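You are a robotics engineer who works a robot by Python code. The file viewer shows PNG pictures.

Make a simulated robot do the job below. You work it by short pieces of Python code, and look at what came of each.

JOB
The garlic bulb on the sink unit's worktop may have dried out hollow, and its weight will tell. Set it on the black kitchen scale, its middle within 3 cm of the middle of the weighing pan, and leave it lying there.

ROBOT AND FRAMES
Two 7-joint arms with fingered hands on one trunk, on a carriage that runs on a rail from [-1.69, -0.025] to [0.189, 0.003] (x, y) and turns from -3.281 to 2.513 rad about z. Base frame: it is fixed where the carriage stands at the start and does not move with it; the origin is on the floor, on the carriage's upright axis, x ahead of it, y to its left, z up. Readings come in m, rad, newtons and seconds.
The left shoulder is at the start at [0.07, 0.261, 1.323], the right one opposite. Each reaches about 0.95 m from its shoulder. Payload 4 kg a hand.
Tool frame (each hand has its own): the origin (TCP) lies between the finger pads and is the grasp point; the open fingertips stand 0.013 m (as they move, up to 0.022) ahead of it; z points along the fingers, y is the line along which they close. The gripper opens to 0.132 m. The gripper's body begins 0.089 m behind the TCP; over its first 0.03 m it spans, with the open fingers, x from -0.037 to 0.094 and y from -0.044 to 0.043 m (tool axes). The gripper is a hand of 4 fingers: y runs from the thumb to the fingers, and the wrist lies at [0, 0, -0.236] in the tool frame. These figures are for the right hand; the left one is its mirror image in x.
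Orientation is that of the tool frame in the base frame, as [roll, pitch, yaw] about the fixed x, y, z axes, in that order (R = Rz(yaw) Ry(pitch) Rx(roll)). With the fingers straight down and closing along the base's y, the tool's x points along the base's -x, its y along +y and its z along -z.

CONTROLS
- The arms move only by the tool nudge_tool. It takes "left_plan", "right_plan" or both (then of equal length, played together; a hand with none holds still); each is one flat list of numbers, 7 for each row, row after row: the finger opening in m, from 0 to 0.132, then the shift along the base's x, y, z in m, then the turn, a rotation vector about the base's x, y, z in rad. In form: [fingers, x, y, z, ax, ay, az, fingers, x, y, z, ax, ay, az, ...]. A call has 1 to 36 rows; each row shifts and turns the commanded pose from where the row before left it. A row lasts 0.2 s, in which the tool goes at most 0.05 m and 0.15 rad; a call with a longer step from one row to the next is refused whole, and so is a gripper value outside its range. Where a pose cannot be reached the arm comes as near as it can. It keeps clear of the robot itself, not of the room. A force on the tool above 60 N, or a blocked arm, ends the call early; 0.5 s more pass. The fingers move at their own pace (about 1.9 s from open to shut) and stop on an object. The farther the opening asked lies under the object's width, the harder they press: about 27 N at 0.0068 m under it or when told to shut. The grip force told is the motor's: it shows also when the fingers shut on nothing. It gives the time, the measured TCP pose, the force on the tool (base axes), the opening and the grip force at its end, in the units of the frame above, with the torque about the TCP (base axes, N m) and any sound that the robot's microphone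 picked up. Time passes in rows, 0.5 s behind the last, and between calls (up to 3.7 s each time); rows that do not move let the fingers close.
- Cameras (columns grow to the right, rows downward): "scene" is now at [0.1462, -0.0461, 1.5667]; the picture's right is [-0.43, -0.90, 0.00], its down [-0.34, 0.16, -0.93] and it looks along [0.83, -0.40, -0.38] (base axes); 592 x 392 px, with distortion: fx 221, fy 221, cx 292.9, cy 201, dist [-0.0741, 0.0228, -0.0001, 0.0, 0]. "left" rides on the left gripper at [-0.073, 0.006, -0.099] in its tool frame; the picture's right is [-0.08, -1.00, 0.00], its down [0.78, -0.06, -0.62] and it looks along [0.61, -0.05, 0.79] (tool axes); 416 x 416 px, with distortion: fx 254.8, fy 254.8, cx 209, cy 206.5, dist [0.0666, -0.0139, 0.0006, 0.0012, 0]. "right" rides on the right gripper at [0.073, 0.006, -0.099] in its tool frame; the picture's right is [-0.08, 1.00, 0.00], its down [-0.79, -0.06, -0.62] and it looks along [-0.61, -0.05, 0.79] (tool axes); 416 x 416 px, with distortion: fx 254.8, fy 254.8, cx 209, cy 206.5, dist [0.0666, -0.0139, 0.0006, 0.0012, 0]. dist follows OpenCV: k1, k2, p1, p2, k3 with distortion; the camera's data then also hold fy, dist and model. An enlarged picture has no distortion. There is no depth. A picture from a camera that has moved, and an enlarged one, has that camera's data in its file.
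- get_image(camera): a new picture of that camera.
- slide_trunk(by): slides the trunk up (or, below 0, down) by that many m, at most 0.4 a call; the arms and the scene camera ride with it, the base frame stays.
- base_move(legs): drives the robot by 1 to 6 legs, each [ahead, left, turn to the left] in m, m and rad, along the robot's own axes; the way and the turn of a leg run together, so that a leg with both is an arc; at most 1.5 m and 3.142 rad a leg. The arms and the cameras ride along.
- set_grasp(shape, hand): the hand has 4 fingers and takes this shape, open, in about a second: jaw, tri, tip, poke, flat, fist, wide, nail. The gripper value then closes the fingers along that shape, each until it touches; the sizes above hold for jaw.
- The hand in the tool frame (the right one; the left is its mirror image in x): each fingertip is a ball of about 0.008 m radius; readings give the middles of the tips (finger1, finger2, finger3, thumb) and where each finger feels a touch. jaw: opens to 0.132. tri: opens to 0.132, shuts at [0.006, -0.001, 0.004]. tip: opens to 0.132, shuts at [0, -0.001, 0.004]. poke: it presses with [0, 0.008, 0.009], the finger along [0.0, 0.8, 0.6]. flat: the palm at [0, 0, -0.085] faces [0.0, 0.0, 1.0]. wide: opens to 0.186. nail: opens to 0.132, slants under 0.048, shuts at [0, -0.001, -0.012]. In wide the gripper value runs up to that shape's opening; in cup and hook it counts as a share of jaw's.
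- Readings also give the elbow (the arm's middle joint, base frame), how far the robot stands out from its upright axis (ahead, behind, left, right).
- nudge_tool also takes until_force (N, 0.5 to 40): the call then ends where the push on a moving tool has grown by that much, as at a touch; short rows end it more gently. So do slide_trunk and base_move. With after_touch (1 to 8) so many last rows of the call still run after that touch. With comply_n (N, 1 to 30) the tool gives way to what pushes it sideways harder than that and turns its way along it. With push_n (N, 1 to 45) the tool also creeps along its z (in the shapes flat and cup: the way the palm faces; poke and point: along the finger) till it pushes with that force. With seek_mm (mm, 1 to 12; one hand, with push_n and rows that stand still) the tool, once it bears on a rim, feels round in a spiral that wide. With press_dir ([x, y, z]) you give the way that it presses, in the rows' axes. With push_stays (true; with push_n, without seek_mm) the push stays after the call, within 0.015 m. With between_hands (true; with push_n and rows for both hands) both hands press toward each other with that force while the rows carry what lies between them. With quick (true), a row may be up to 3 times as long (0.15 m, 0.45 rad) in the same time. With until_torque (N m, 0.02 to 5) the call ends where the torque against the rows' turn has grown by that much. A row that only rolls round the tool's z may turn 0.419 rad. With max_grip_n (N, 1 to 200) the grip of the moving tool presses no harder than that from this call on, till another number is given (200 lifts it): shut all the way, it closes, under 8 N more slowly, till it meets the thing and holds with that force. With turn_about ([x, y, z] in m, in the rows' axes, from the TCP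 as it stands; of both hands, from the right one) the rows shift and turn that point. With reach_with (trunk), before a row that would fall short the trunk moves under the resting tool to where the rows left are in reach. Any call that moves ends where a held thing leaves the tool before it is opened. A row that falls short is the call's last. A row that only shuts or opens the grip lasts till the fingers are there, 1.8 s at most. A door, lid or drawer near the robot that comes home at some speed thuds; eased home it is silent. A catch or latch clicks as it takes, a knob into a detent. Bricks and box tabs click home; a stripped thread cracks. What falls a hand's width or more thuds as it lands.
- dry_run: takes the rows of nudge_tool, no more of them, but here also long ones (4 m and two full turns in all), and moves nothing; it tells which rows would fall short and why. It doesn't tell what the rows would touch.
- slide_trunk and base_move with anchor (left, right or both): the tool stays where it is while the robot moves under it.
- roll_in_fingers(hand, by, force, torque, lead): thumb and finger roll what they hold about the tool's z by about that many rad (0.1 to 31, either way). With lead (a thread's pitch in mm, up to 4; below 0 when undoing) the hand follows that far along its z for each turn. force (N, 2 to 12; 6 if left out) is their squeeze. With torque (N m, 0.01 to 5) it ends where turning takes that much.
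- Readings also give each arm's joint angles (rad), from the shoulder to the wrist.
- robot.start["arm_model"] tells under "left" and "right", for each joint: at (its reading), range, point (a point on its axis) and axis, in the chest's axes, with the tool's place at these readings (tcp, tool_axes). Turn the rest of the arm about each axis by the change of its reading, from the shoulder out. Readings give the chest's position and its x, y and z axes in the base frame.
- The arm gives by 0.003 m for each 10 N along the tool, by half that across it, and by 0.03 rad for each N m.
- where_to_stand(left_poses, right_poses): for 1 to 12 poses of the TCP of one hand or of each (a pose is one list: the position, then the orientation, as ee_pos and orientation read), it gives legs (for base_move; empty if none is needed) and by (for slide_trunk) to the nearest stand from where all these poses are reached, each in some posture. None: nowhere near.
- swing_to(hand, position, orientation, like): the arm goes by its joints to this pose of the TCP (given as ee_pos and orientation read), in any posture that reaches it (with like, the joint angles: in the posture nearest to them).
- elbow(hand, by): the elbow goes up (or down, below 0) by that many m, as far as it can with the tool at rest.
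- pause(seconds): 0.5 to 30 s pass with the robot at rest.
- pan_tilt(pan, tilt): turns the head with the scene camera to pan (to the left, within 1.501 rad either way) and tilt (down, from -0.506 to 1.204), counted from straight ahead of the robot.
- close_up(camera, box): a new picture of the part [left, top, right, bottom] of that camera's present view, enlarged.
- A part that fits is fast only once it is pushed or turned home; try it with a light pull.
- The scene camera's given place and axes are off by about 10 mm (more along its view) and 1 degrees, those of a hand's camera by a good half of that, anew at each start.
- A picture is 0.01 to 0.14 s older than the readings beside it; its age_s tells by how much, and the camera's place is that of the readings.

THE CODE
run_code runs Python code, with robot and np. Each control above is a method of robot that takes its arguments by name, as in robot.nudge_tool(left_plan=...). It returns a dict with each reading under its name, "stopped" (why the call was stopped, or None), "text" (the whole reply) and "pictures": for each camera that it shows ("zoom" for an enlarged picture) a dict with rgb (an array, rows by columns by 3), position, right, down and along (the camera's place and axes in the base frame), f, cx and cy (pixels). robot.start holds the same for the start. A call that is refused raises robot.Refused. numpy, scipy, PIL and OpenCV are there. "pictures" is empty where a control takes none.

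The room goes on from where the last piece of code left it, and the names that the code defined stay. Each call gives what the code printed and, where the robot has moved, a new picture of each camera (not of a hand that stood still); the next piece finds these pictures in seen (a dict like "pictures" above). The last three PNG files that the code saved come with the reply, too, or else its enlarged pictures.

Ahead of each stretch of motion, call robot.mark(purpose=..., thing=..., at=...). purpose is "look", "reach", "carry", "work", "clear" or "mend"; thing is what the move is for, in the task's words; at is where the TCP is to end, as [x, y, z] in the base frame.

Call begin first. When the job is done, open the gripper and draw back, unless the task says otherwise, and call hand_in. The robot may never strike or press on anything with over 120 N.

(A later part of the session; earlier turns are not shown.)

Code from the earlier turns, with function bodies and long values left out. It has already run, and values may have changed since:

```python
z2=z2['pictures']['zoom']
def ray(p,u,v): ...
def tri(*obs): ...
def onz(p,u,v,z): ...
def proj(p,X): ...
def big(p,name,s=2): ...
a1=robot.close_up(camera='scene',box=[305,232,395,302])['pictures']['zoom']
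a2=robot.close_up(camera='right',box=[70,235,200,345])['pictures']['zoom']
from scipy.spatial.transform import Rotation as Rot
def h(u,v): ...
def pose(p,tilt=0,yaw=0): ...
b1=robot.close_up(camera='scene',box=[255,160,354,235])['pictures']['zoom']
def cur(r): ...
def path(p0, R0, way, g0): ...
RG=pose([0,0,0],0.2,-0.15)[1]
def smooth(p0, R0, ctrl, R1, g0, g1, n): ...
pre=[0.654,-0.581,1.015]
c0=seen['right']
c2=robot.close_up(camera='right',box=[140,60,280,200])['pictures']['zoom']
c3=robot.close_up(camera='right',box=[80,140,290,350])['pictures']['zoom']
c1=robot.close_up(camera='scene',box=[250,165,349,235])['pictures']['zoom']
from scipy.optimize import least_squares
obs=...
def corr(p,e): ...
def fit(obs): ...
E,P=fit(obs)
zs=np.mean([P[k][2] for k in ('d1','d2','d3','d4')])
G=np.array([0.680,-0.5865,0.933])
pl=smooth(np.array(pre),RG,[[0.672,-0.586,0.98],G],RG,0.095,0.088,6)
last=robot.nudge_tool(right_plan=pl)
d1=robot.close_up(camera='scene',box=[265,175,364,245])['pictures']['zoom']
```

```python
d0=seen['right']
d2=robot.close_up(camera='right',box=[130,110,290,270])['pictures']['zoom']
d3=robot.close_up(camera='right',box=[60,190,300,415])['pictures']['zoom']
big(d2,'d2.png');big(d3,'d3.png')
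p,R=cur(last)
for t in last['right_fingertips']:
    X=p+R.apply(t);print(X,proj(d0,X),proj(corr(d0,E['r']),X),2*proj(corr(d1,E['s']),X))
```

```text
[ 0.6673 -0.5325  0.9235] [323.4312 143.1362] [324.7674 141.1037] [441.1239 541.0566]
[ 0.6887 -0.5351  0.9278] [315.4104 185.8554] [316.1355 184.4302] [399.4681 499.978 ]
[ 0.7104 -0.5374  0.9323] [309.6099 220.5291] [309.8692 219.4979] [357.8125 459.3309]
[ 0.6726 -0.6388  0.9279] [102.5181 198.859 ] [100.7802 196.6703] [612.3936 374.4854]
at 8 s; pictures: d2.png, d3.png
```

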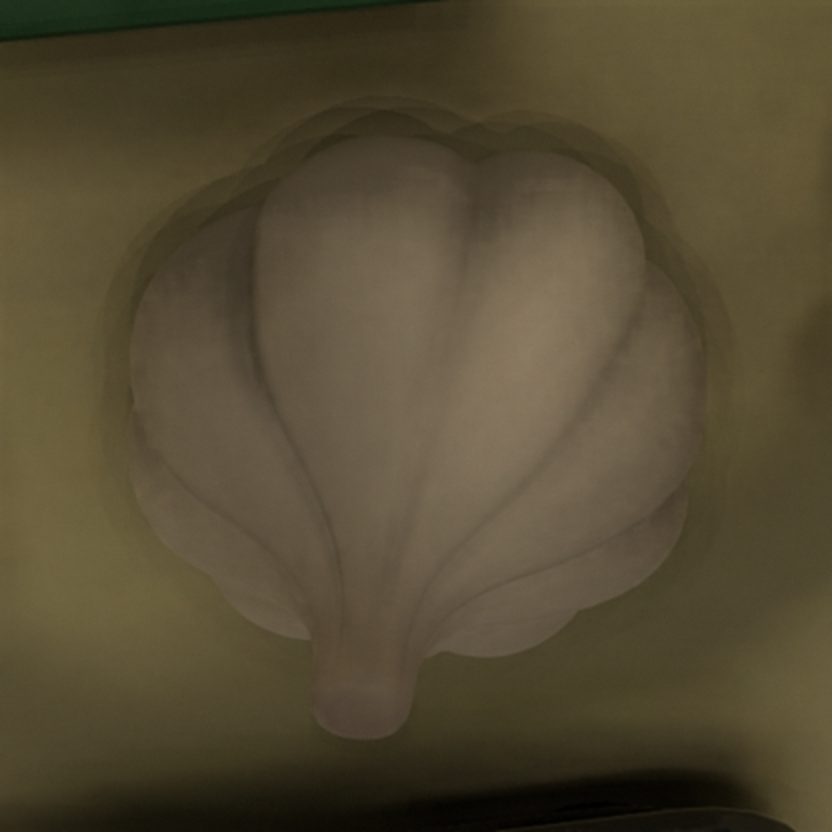

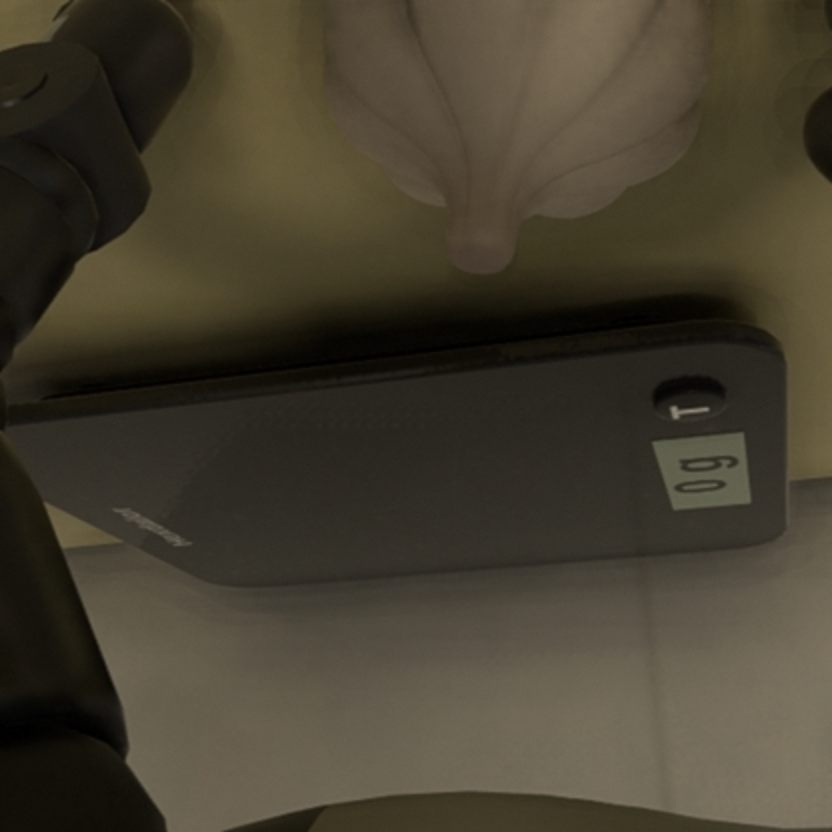

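```python
obs['tip'].append((d2,'r',361,712));obs['mid'].append((d2,'r',417,395))
obs['T']+= [(d3,'r',689,411)];obs['d1']+=[(d3,'r',751,503)];obs['d2']+=[(d3,'r',674,510)];obs['d3']+=[(d3,'r',652,441)];obs['d4']+=[(d3,'r',744,432)]
obs['lH']+=[(d3,'r',181,544)];obs['lr']+=[(d3,'r',120,510)]
obs['notch1']=[(c2,'r',571,341),(d2,'r',647,258)]
obs['notch2']=[(c2,'r',606,484),(d2,'r',688,480)]
obs['notch3']=[(c2,'r',209,442),(d2,'r',133,400)]
E,P=fit(obs)
zs=np.mean([P[k][2] for k in ('d1','d2','d3','d4')]);print(zs)
cs=[onz(corr(a1,E['s']),*h(*a),zs) for a in ((200,212),(562,100),(808,283),(420,428))];print(np.array(cs),np.mean(cs,0))
print('table corner',tri((corr(a1,E['s']),*h(58,304)),(corr(z2,E['r']),397,341),(corr(c0,E['r']),325,256)))
for a in ((100,545),(820,480)): print('wall line',onz(corr(d3,E['r']),*h(*a),0.907))
```

```text
cost 4.854878109957084 scene [ 0.0012 -0.0021  0.001   0.0127 -0.0064 -0.0023] right [-0.0001  0.001   0.0025 -0.0019  0.0059 -0.0045]
tip [ 0.6822 -0.5904  0.9575] [0.0039 0.0034 0.0047]
mid [ 0.6839 -0.5857  0.9244] [0.005  0.004  0.0062]
T [ 0.8079 -0.5701  0.9298] [0.0045 0.0034 0.0046]
d1 [ 0.8916 -0.5564  0.9277] [0.0051 0.0034 0.0046]
d2 [ 0.8922 -0.5803  0.9275] [0.0051 0.0035 0.0046]
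d3 [ 0.8327 -0.5812  0.9273] [0.0047 0.0035 0.0046]
d4 [ 0.8315 -0.557   0.9276] [0.0046 0.0034 0.0046]
lH [ 0.8833 -0.743   0.9273] [0.0056 0.004  0.0043]
lr [ 0.844  -0.743   0.9284] [0.0053 0.004  0.0044]
notch1 [ 0.6746 -0.5621  0.9194] [0.0073 0.0034 0.0096]
notch2 [ 0.6836 -0.5612  0.9386] [0.0063 0.0034 0.0069]
notch3 [ 0.6736 -0.61    0.9276] [0.0064 0.0042 0.0079]
0.9275194589531583
[[ 0.9428 -0.5445  0.9275]
 [ 0.9489 -0.7579  0.9275]
 [ 0.7814 -0.7602  0.9275]
 [ 0.7748 -0.5483  0.9275]] [ 0.862  -0.6527  0.9275]
table corner (array([ 0.9316, -0.4646,  0.9092]), [0.00031087906909130615, 0.0007583509462797039, 0.00048644033930471555])
wall line [ 0.9435 -0.8163  0.907 ]
wall line [ 0.9425 -0.5289  0.907 ]
at 8 s; pictures: none, as the robot has not moved
```

```python
def show(r): print('\n'.join(l for l in r['text'].split('\n') if not l.startswith(('left','chest','stands','head','trunk','robot'))))
G=G+np.array([0.002,0,-0.002])
robot.mark(purpose='reach',thing='garlic bulb',at=[float(x) for x in G])
last=robot.nudge_tool(right_plan=[0.075,0.002,0,-0.002,0,0,0, 0.0,0,0,0,0,0,0],max_grip_n=6)
show(last)
```

```text
time: 10.0
right_ee_pos: [0.6817, -0.5874, 0.9294]
right_orientation: [3.139, 0.2, 2.997]
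right_ft_force: [0.5, -0.7, 0.9]
right_torque: [-0.02, -0.03, 0.0]
right_grip_width: 0.046
right_gripper_force: 0.0
right_shape: jaw
right_fingertips: [[0.023, 0.0215, 0.0045], [0.0015, 0.0312, 0.0064], [-0.0226, 0.0251, 0.006], [0.0002, -0.0366, 0.0038]]
right_touch: [-, -, [-0.0192, 0.0221, 0.0063], [-0.0014, -0.03, 0.0045]]
right_joint angles: [0.468, 1.864, -1.347, 1.566, -1.175, 0.552, 1.578]
right_elbow: [0.3955, -0.5838, 1.3969]
right joints allow a turn about the tool's z of: [3.665, -4.538]
at 10 s; pictures: scene, right
```

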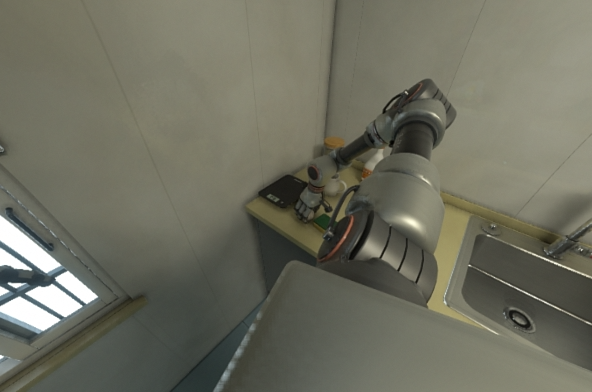

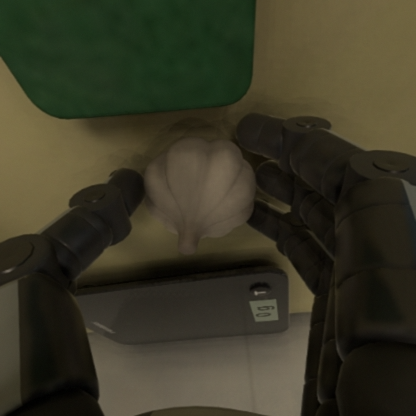

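```python
last=robot.nudge_tool(right_plan=[0.0,0,0,0,0,0,0]*2,max_grip_n=6)
show(last)
```

```text
time: 10.9
right_ee_pos: [0.6816, -0.5876, 0.9292]
right_orientation: [3.139, 0.2, 2.997]
right_ft_force: [-0.1, 0.3, 0.3]
right_mean force: [-0.13, 0.14, 0.35]
right_torque: [0.0, -0.03, -0.01]
right_grip_width: 0.0439
right_gripper_force: 5.9
right_shape: jaw
right_fingertips: [[0.023, 0.0176, 0.0049], [-0.0005, 0.0297, 0.005], [-0.0217, 0.0257, 0.0049], [-0.0003, -0.0373, 0.003]]
right_touch: [[0.0182, 0.0126, 0.0052], [-0.0003, 0.0244, 0.0058], [-0.0195, 0.0202, 0.005], [-0.0008, -0.0304, 0.0048]]
right_joint angles: [0.468, 1.864, -1.347, 1.566, -1.175, 0.552, 1.578]
right_elbow: [0.3955, -0.5838, 1.3969]
right joints allow a turn about the tool's z of: [3.665, -4.538]
at 11 s; pictures: scene
```

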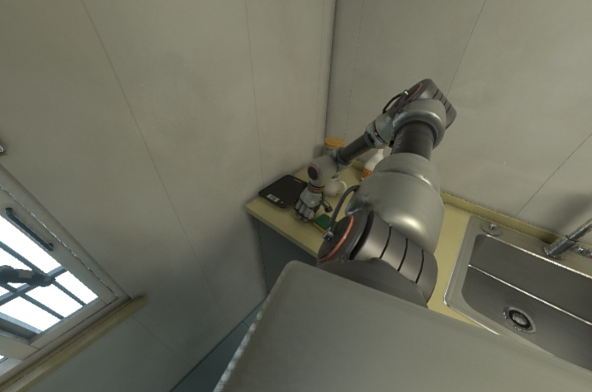

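```python
p,R=cur(last)
above=np.array([0.858,-0.652,0.970])
pl=smooth(p,RG,[[0.675,-0.587,1.03],[0.85,-0.650,1.06],above],RG,0.0,0.0,13)
A=np.array(pl).reshape(-1,7);print(p+np.cumsum(A[:,1:4],0))
dr=robot.dry_run(right_plan=pl)['text'];print(dr)
if 'every row is in reach' in dr:
    robot.mark(purpose='carry',thing='garlic bulb',at=[float(x) for x in above])
    last=robot.nudge_tool(right_plan=pl)
    show(last)
    e1=robot.close_up(camera='scene',box=[245,160,344,230])['pictures']['zoom'];big(e1,'e1.png')
```

```text
[[ 0.6817 -0.5878  0.9412]
 [ 0.6847 -0.5892  0.9572]
 [ 0.6927 -0.5924  0.975 ]
 [ 0.7069 -0.5977  0.9923]
 [ 0.7269 -0.6052  1.0072]
 [ 0.7513 -0.6141  1.0178]
 [ 0.7775 -0.6236  1.0231]
 [ 0.8027 -0.6327  1.0226]
 [ 0.8243 -0.6404  1.0166]
 [ 0.8406 -0.6461  1.0063]
 [ 0.851  -0.6497  0.9934]
 [ 0.8562 -0.6515  0.9804]
 [ 0.858  -0.652   0.97  ]]
every row is in reach
right fingertips at the last pose, as now bent (base frame): [[0.839, -0.631, 0.962], [0.863, -0.622, 0.966], [0.885, -0.629, 0.971], [0.853, -0.688, 0.968]]
time: 14.0
right_ee_pos: [0.8567, -0.6507, 0.9706]
right_orientation: [3.137, 0.199, 2.997]
right_ft_force: [-0.9, 0.3, 0.2]
right_torque: [0.0, 0.01, -0.02]
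right_grip_width: 0.0432
right_gripper_force: 6.0
right_shape: jaw
right_fingertips: [[0.0235, 0.0158, 0.0048], [-0.0005, 0.0297, 0.005], [-0.0217, 0.0257, 0.0049], [-0.0003, -0.0373, 0.003]]
right_touch: [[0.0184, 0.0134, 0.006], [-0.0002, 0.024, 0.0067], [-0.0185, 0.0201, 0.0056], [-0.0016, -0.0306, 0.0049]]
right_joint angles: [0.613, 1.353, -0.674, 0.73, -1.597, 1.215, 1.297]
right_elbow: [0.4993, -0.5472, 1.2572]
right joints allow a turn about the tool's z of: [1.571, -4.189]
at 14 s; pictures: scene, right, e1.png
```

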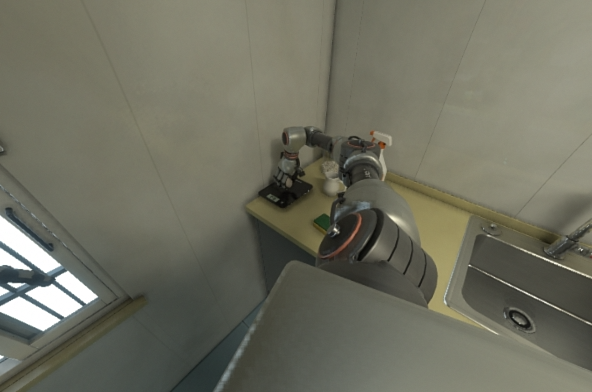

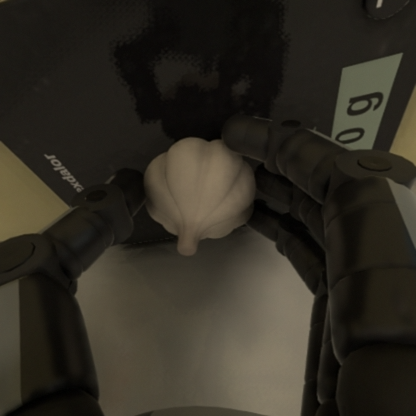

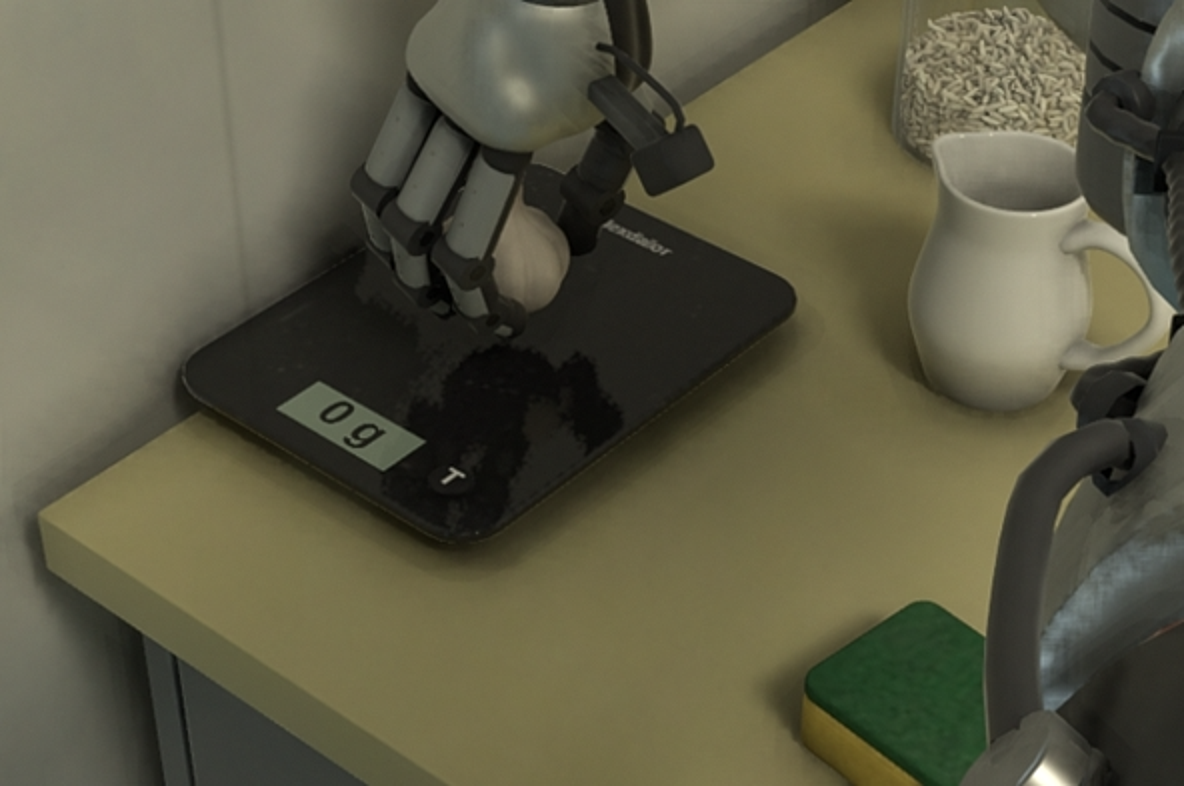

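```python
e0=seen['right']
for k in ('T','d3','d4','lr'): print(k,proj(corr(e0,E['r']),P[k]))
print(onz(corr(e0,E['r']),343,67,zs),onz(corr(e0,E['r']),403,54,zs),onz(corr(e0,E['r']),47,156,zs))
p,R=cur(last);print('garlic mid now',p+R.apply([-0.002,-0.004,0.005]))
robot.mark(purpose='carry',thing='garlic bulb',at=[0.858,-0.652,0.949])
rows=[0,0.001,0,-0.005,0,0,0]*2+[0,0,0,-0.003,0,0,0]+[0,0,0,-0.002,0,0,0]*8
last=robot.nudge_tool(right_plan=rows,until_force=2.0)
show(last)
f1=robot.close_up(camera='scene',box=[245,160,344,230])['pictures']['zoom'];big(f1,'f1.png')
```

```text
T [391.2719 -11.5824]
d3 [342.115   66.4454]
d4 [404.274   48.6629]
lr [ 44.5601 152.908 ]
[ 0.8329 -0.5808  0.9275] [ 0.8337 -0.5567  0.9275] [ 0.8468 -0.744   0.9275]
garlic mid now [ 0.859  -0.6551  0.9661]
time: 16.5
right_ee_pos: [0.8593, -0.6511, 0.9493]
right_orientation: [3.139, 0.2, 2.997]
right_ft_force: [-0.6, 0.3, 1.1]
right_torque: [0.02, 0.02, -0.02]
right_grip_width: 0.0436
right_gripper_force: 5.9
right_shape: jaw
right_fingertips: [[0.0231, 0.0166, 0.0051], [-0.0005, 0.0297, 0.005], [-0.0222, 0.0254, 0.0049], [-0.0003, -0.0373, 0.003]]
right_touch: [[0.0181, 0.0132, 0.0059], [0.0002, 0.0246, 0.0056], [-0.0201, 0.0205, 0.0045], [-0.0015, -0.0293, 0.0048]]
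right_joint angles: [0.609, 1.314, -0.679, 0.682, -1.602, 1.185, 1.272]
right_elbow: [0.5037, -0.5427, 1.2462]
right joints allow a turn about the tool's z of: [1.571, -4.189]
stopped in row 10 (right hand): the force on the tool changed by as much as was asked; the commanded pose now lies on the row's line, as far along as the tool got
at 16 s; pictures: scene, right, f1.png
```

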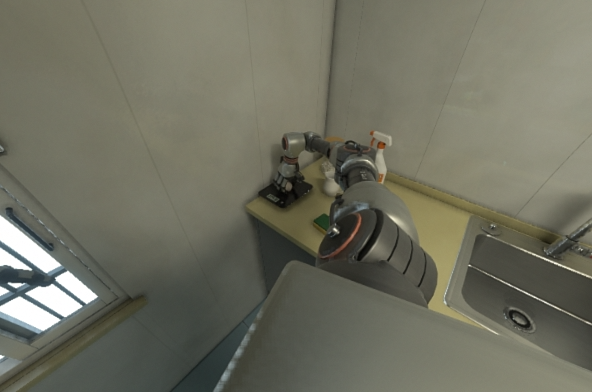

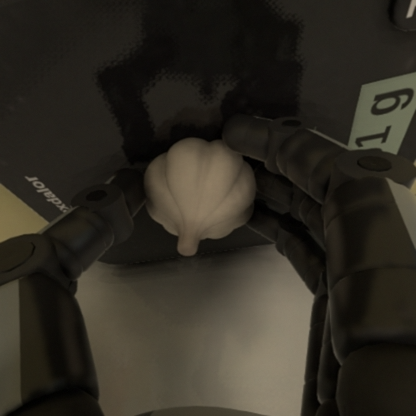

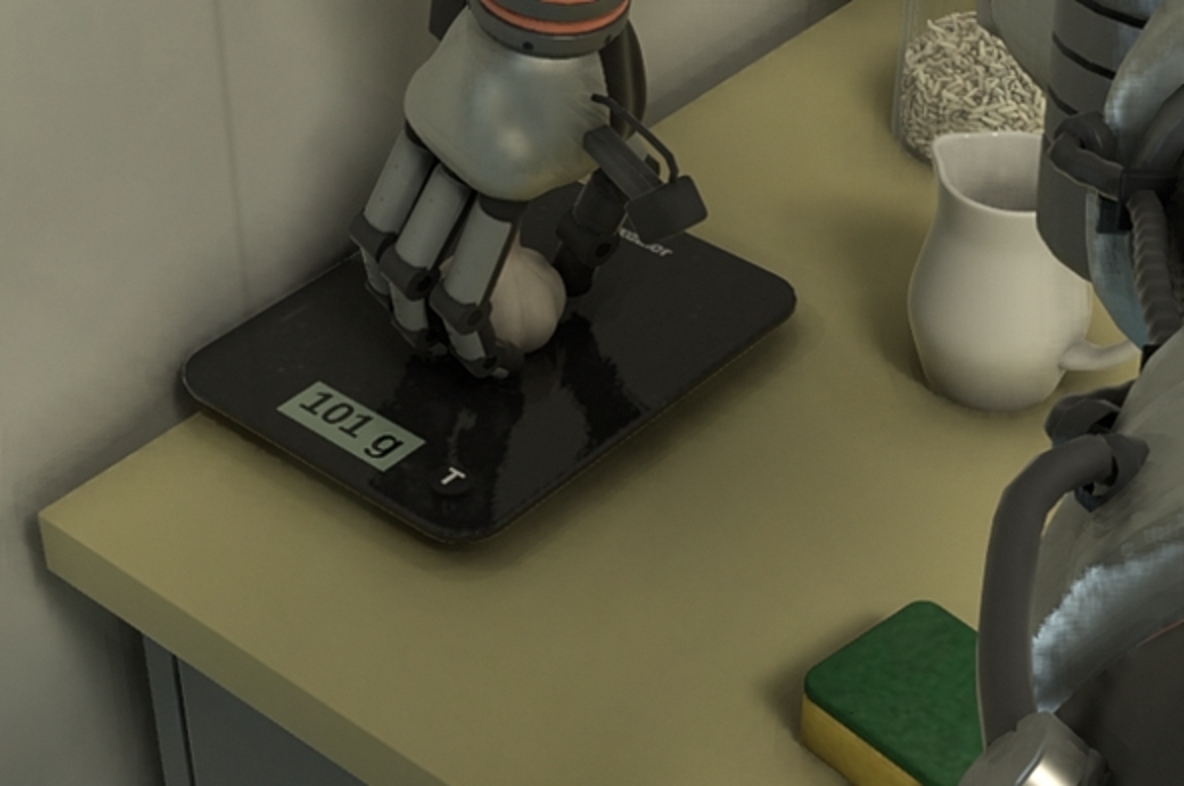

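```python
p,R=cur(last)
out=np.array([0.765,-0.615,1.085])
robot.mark(purpose='clear',thing='garlic bulb',at=[float(x) for x in out])
last=robot.nudge_tool(right_plan=[0.09,0,0,0,0,0,0])
show(last)
if last['right_grip_width']>0.08:
    pl=smooth(p,RG,[p+[-0.008,0.001,0.07],p+[-0.02,0.005,0.12],out],RG,0.09,0.10,8)
    last=robot.nudge_tool(right_plan=pl)
    show(last)
g1=robot.close_up(camera='scene',box=[245,160,344,230])['pictures']['zoom'];big(g1,'g1.png')
g2=robot.close_up(camera='right',box=[85,10,325,250])['pictures']['zoom'];big(g2,'g2.png')
```

```text
time: 18.1
right_ee_pos: [0.8595, -0.6512, 0.949]
right_orientation: [3.139, 0.2, 2.997]
right_ft_force: [0.4, 0.5, -0.3]
right_mean force: [0.16, 0.08, 0.34]
right_torque: [-0.01, 0.0, -0.02]
right_grip_width: 0.0898
right_gripper_force: 0.0
right_shape: jaw
right_fingertips: [[0.0229, 0.0532, 0.005], [-0.0004, 0.0529, 0.0045], [-0.0232, 0.0517, 0.0048], [0.0004, -0.0544, 0.0041]]
right_joint angles: [0.609, 1.314, -0.679, 0.682, -1.602, 1.185, 1.271]
right_elbow: [0.5039, -0.5393, 1.2445]
right joints allow a turn about the tool's z of: [1.571, -4.189]
time: 20.3
right_ee_pos: [0.7654, -0.6135, 1.0822]
right_orientation: [3.139, 0.2, 2.997]
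right_ft_force: [-0.5, 0.2, -0.1]
right_torque: [0.01, 0.01, -0.04]
right_grip_width: 0.0995
right_gripper_force: 0.0
right_shape: jaw
right_fingertips: [[0.0233, 0.057, 0.0059], [-0.0001, 0.0588, 0.0062], [-0.0231, 0.0579, 0.0055], [0.0, -0.0597, 0.0041]]
right_joint angles: [0.511, 1.871, -0.937, 1.342, -1.194, 1.054, 1.517]
right_elbow: [0.4022, -0.5777, 1.4071]
right joints allow a turn about the tool's z of: [2.793, -4.538]
at 20 s; pictures: scene, right, g1.png, g2.png
```

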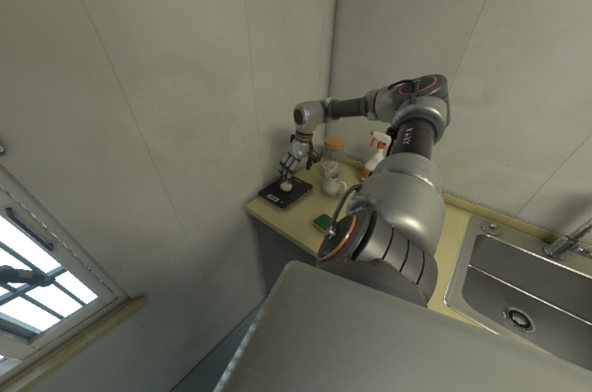

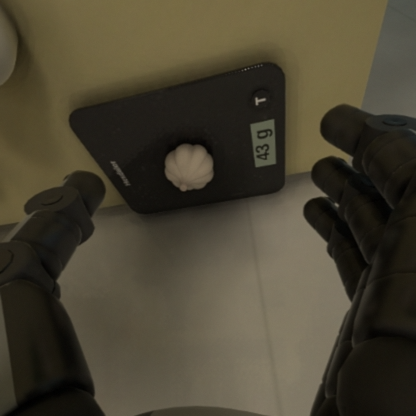

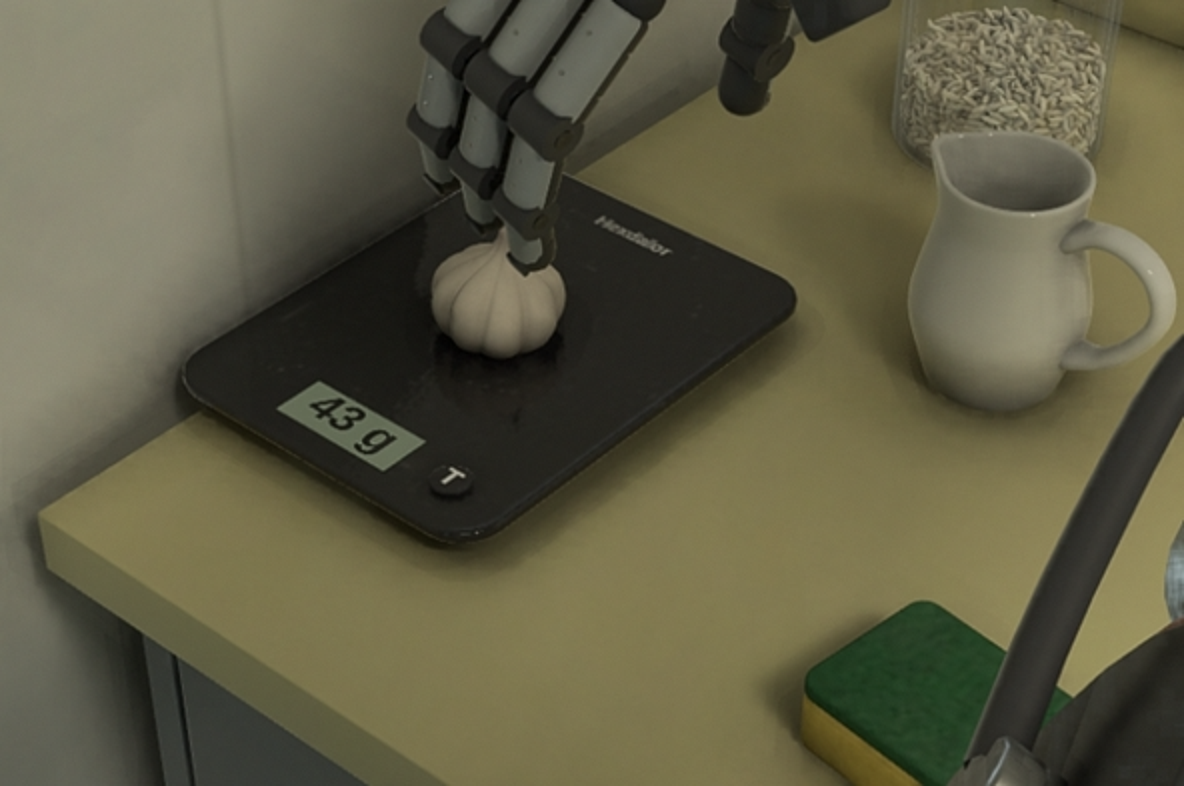

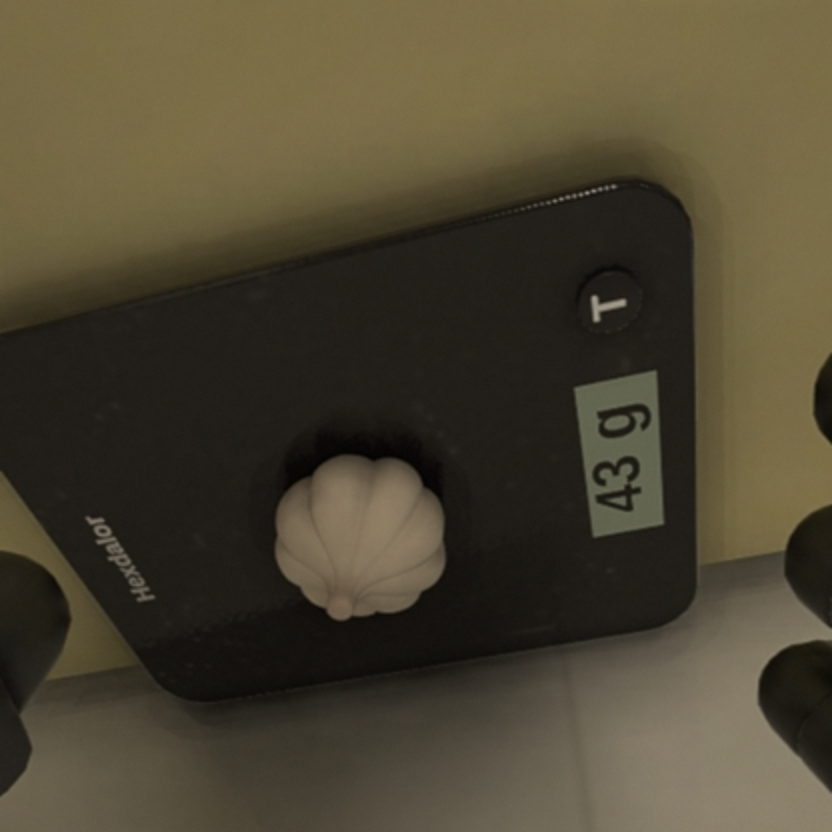

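```python
g0=corr(seen['right'],E['r'])
cs=np.array([onz(g0,*a,zs) for a in ((67,110),(284,59),(285,190),(135,214))]);print(cs,cs.mean(0))
X,res=tri((corr(g1,E['s']),*h(498,300)),(corr(g2,E['r']),*h(360,536)));print(X,res)
print('offset',np.linalg.norm(X[:2]-cs.mean(0)[:2]), onz(corr(g2,E['r']),*h(360,536),zs+0.018))
```

```text
[[ 0.7789 -0.7545  0.9275]
 [ 0.778  -0.5494  0.9275]
 [ 0.9414 -0.5459  0.9275]
 [ 0.9425 -0.7605  0.9275]] [ 0.8602 -0.6526  0.9275]
[ 0.8632 -0.6561  0.9403] [0.0002100192716994627, 0.000210019271698981]
offset 0.004621610461702571 [ 0.8586 -0.6548  0.9455]
at 20 s; pictures: none, as the robot has not moved
```

Request:
hand_in()

```text
Handed in.
```

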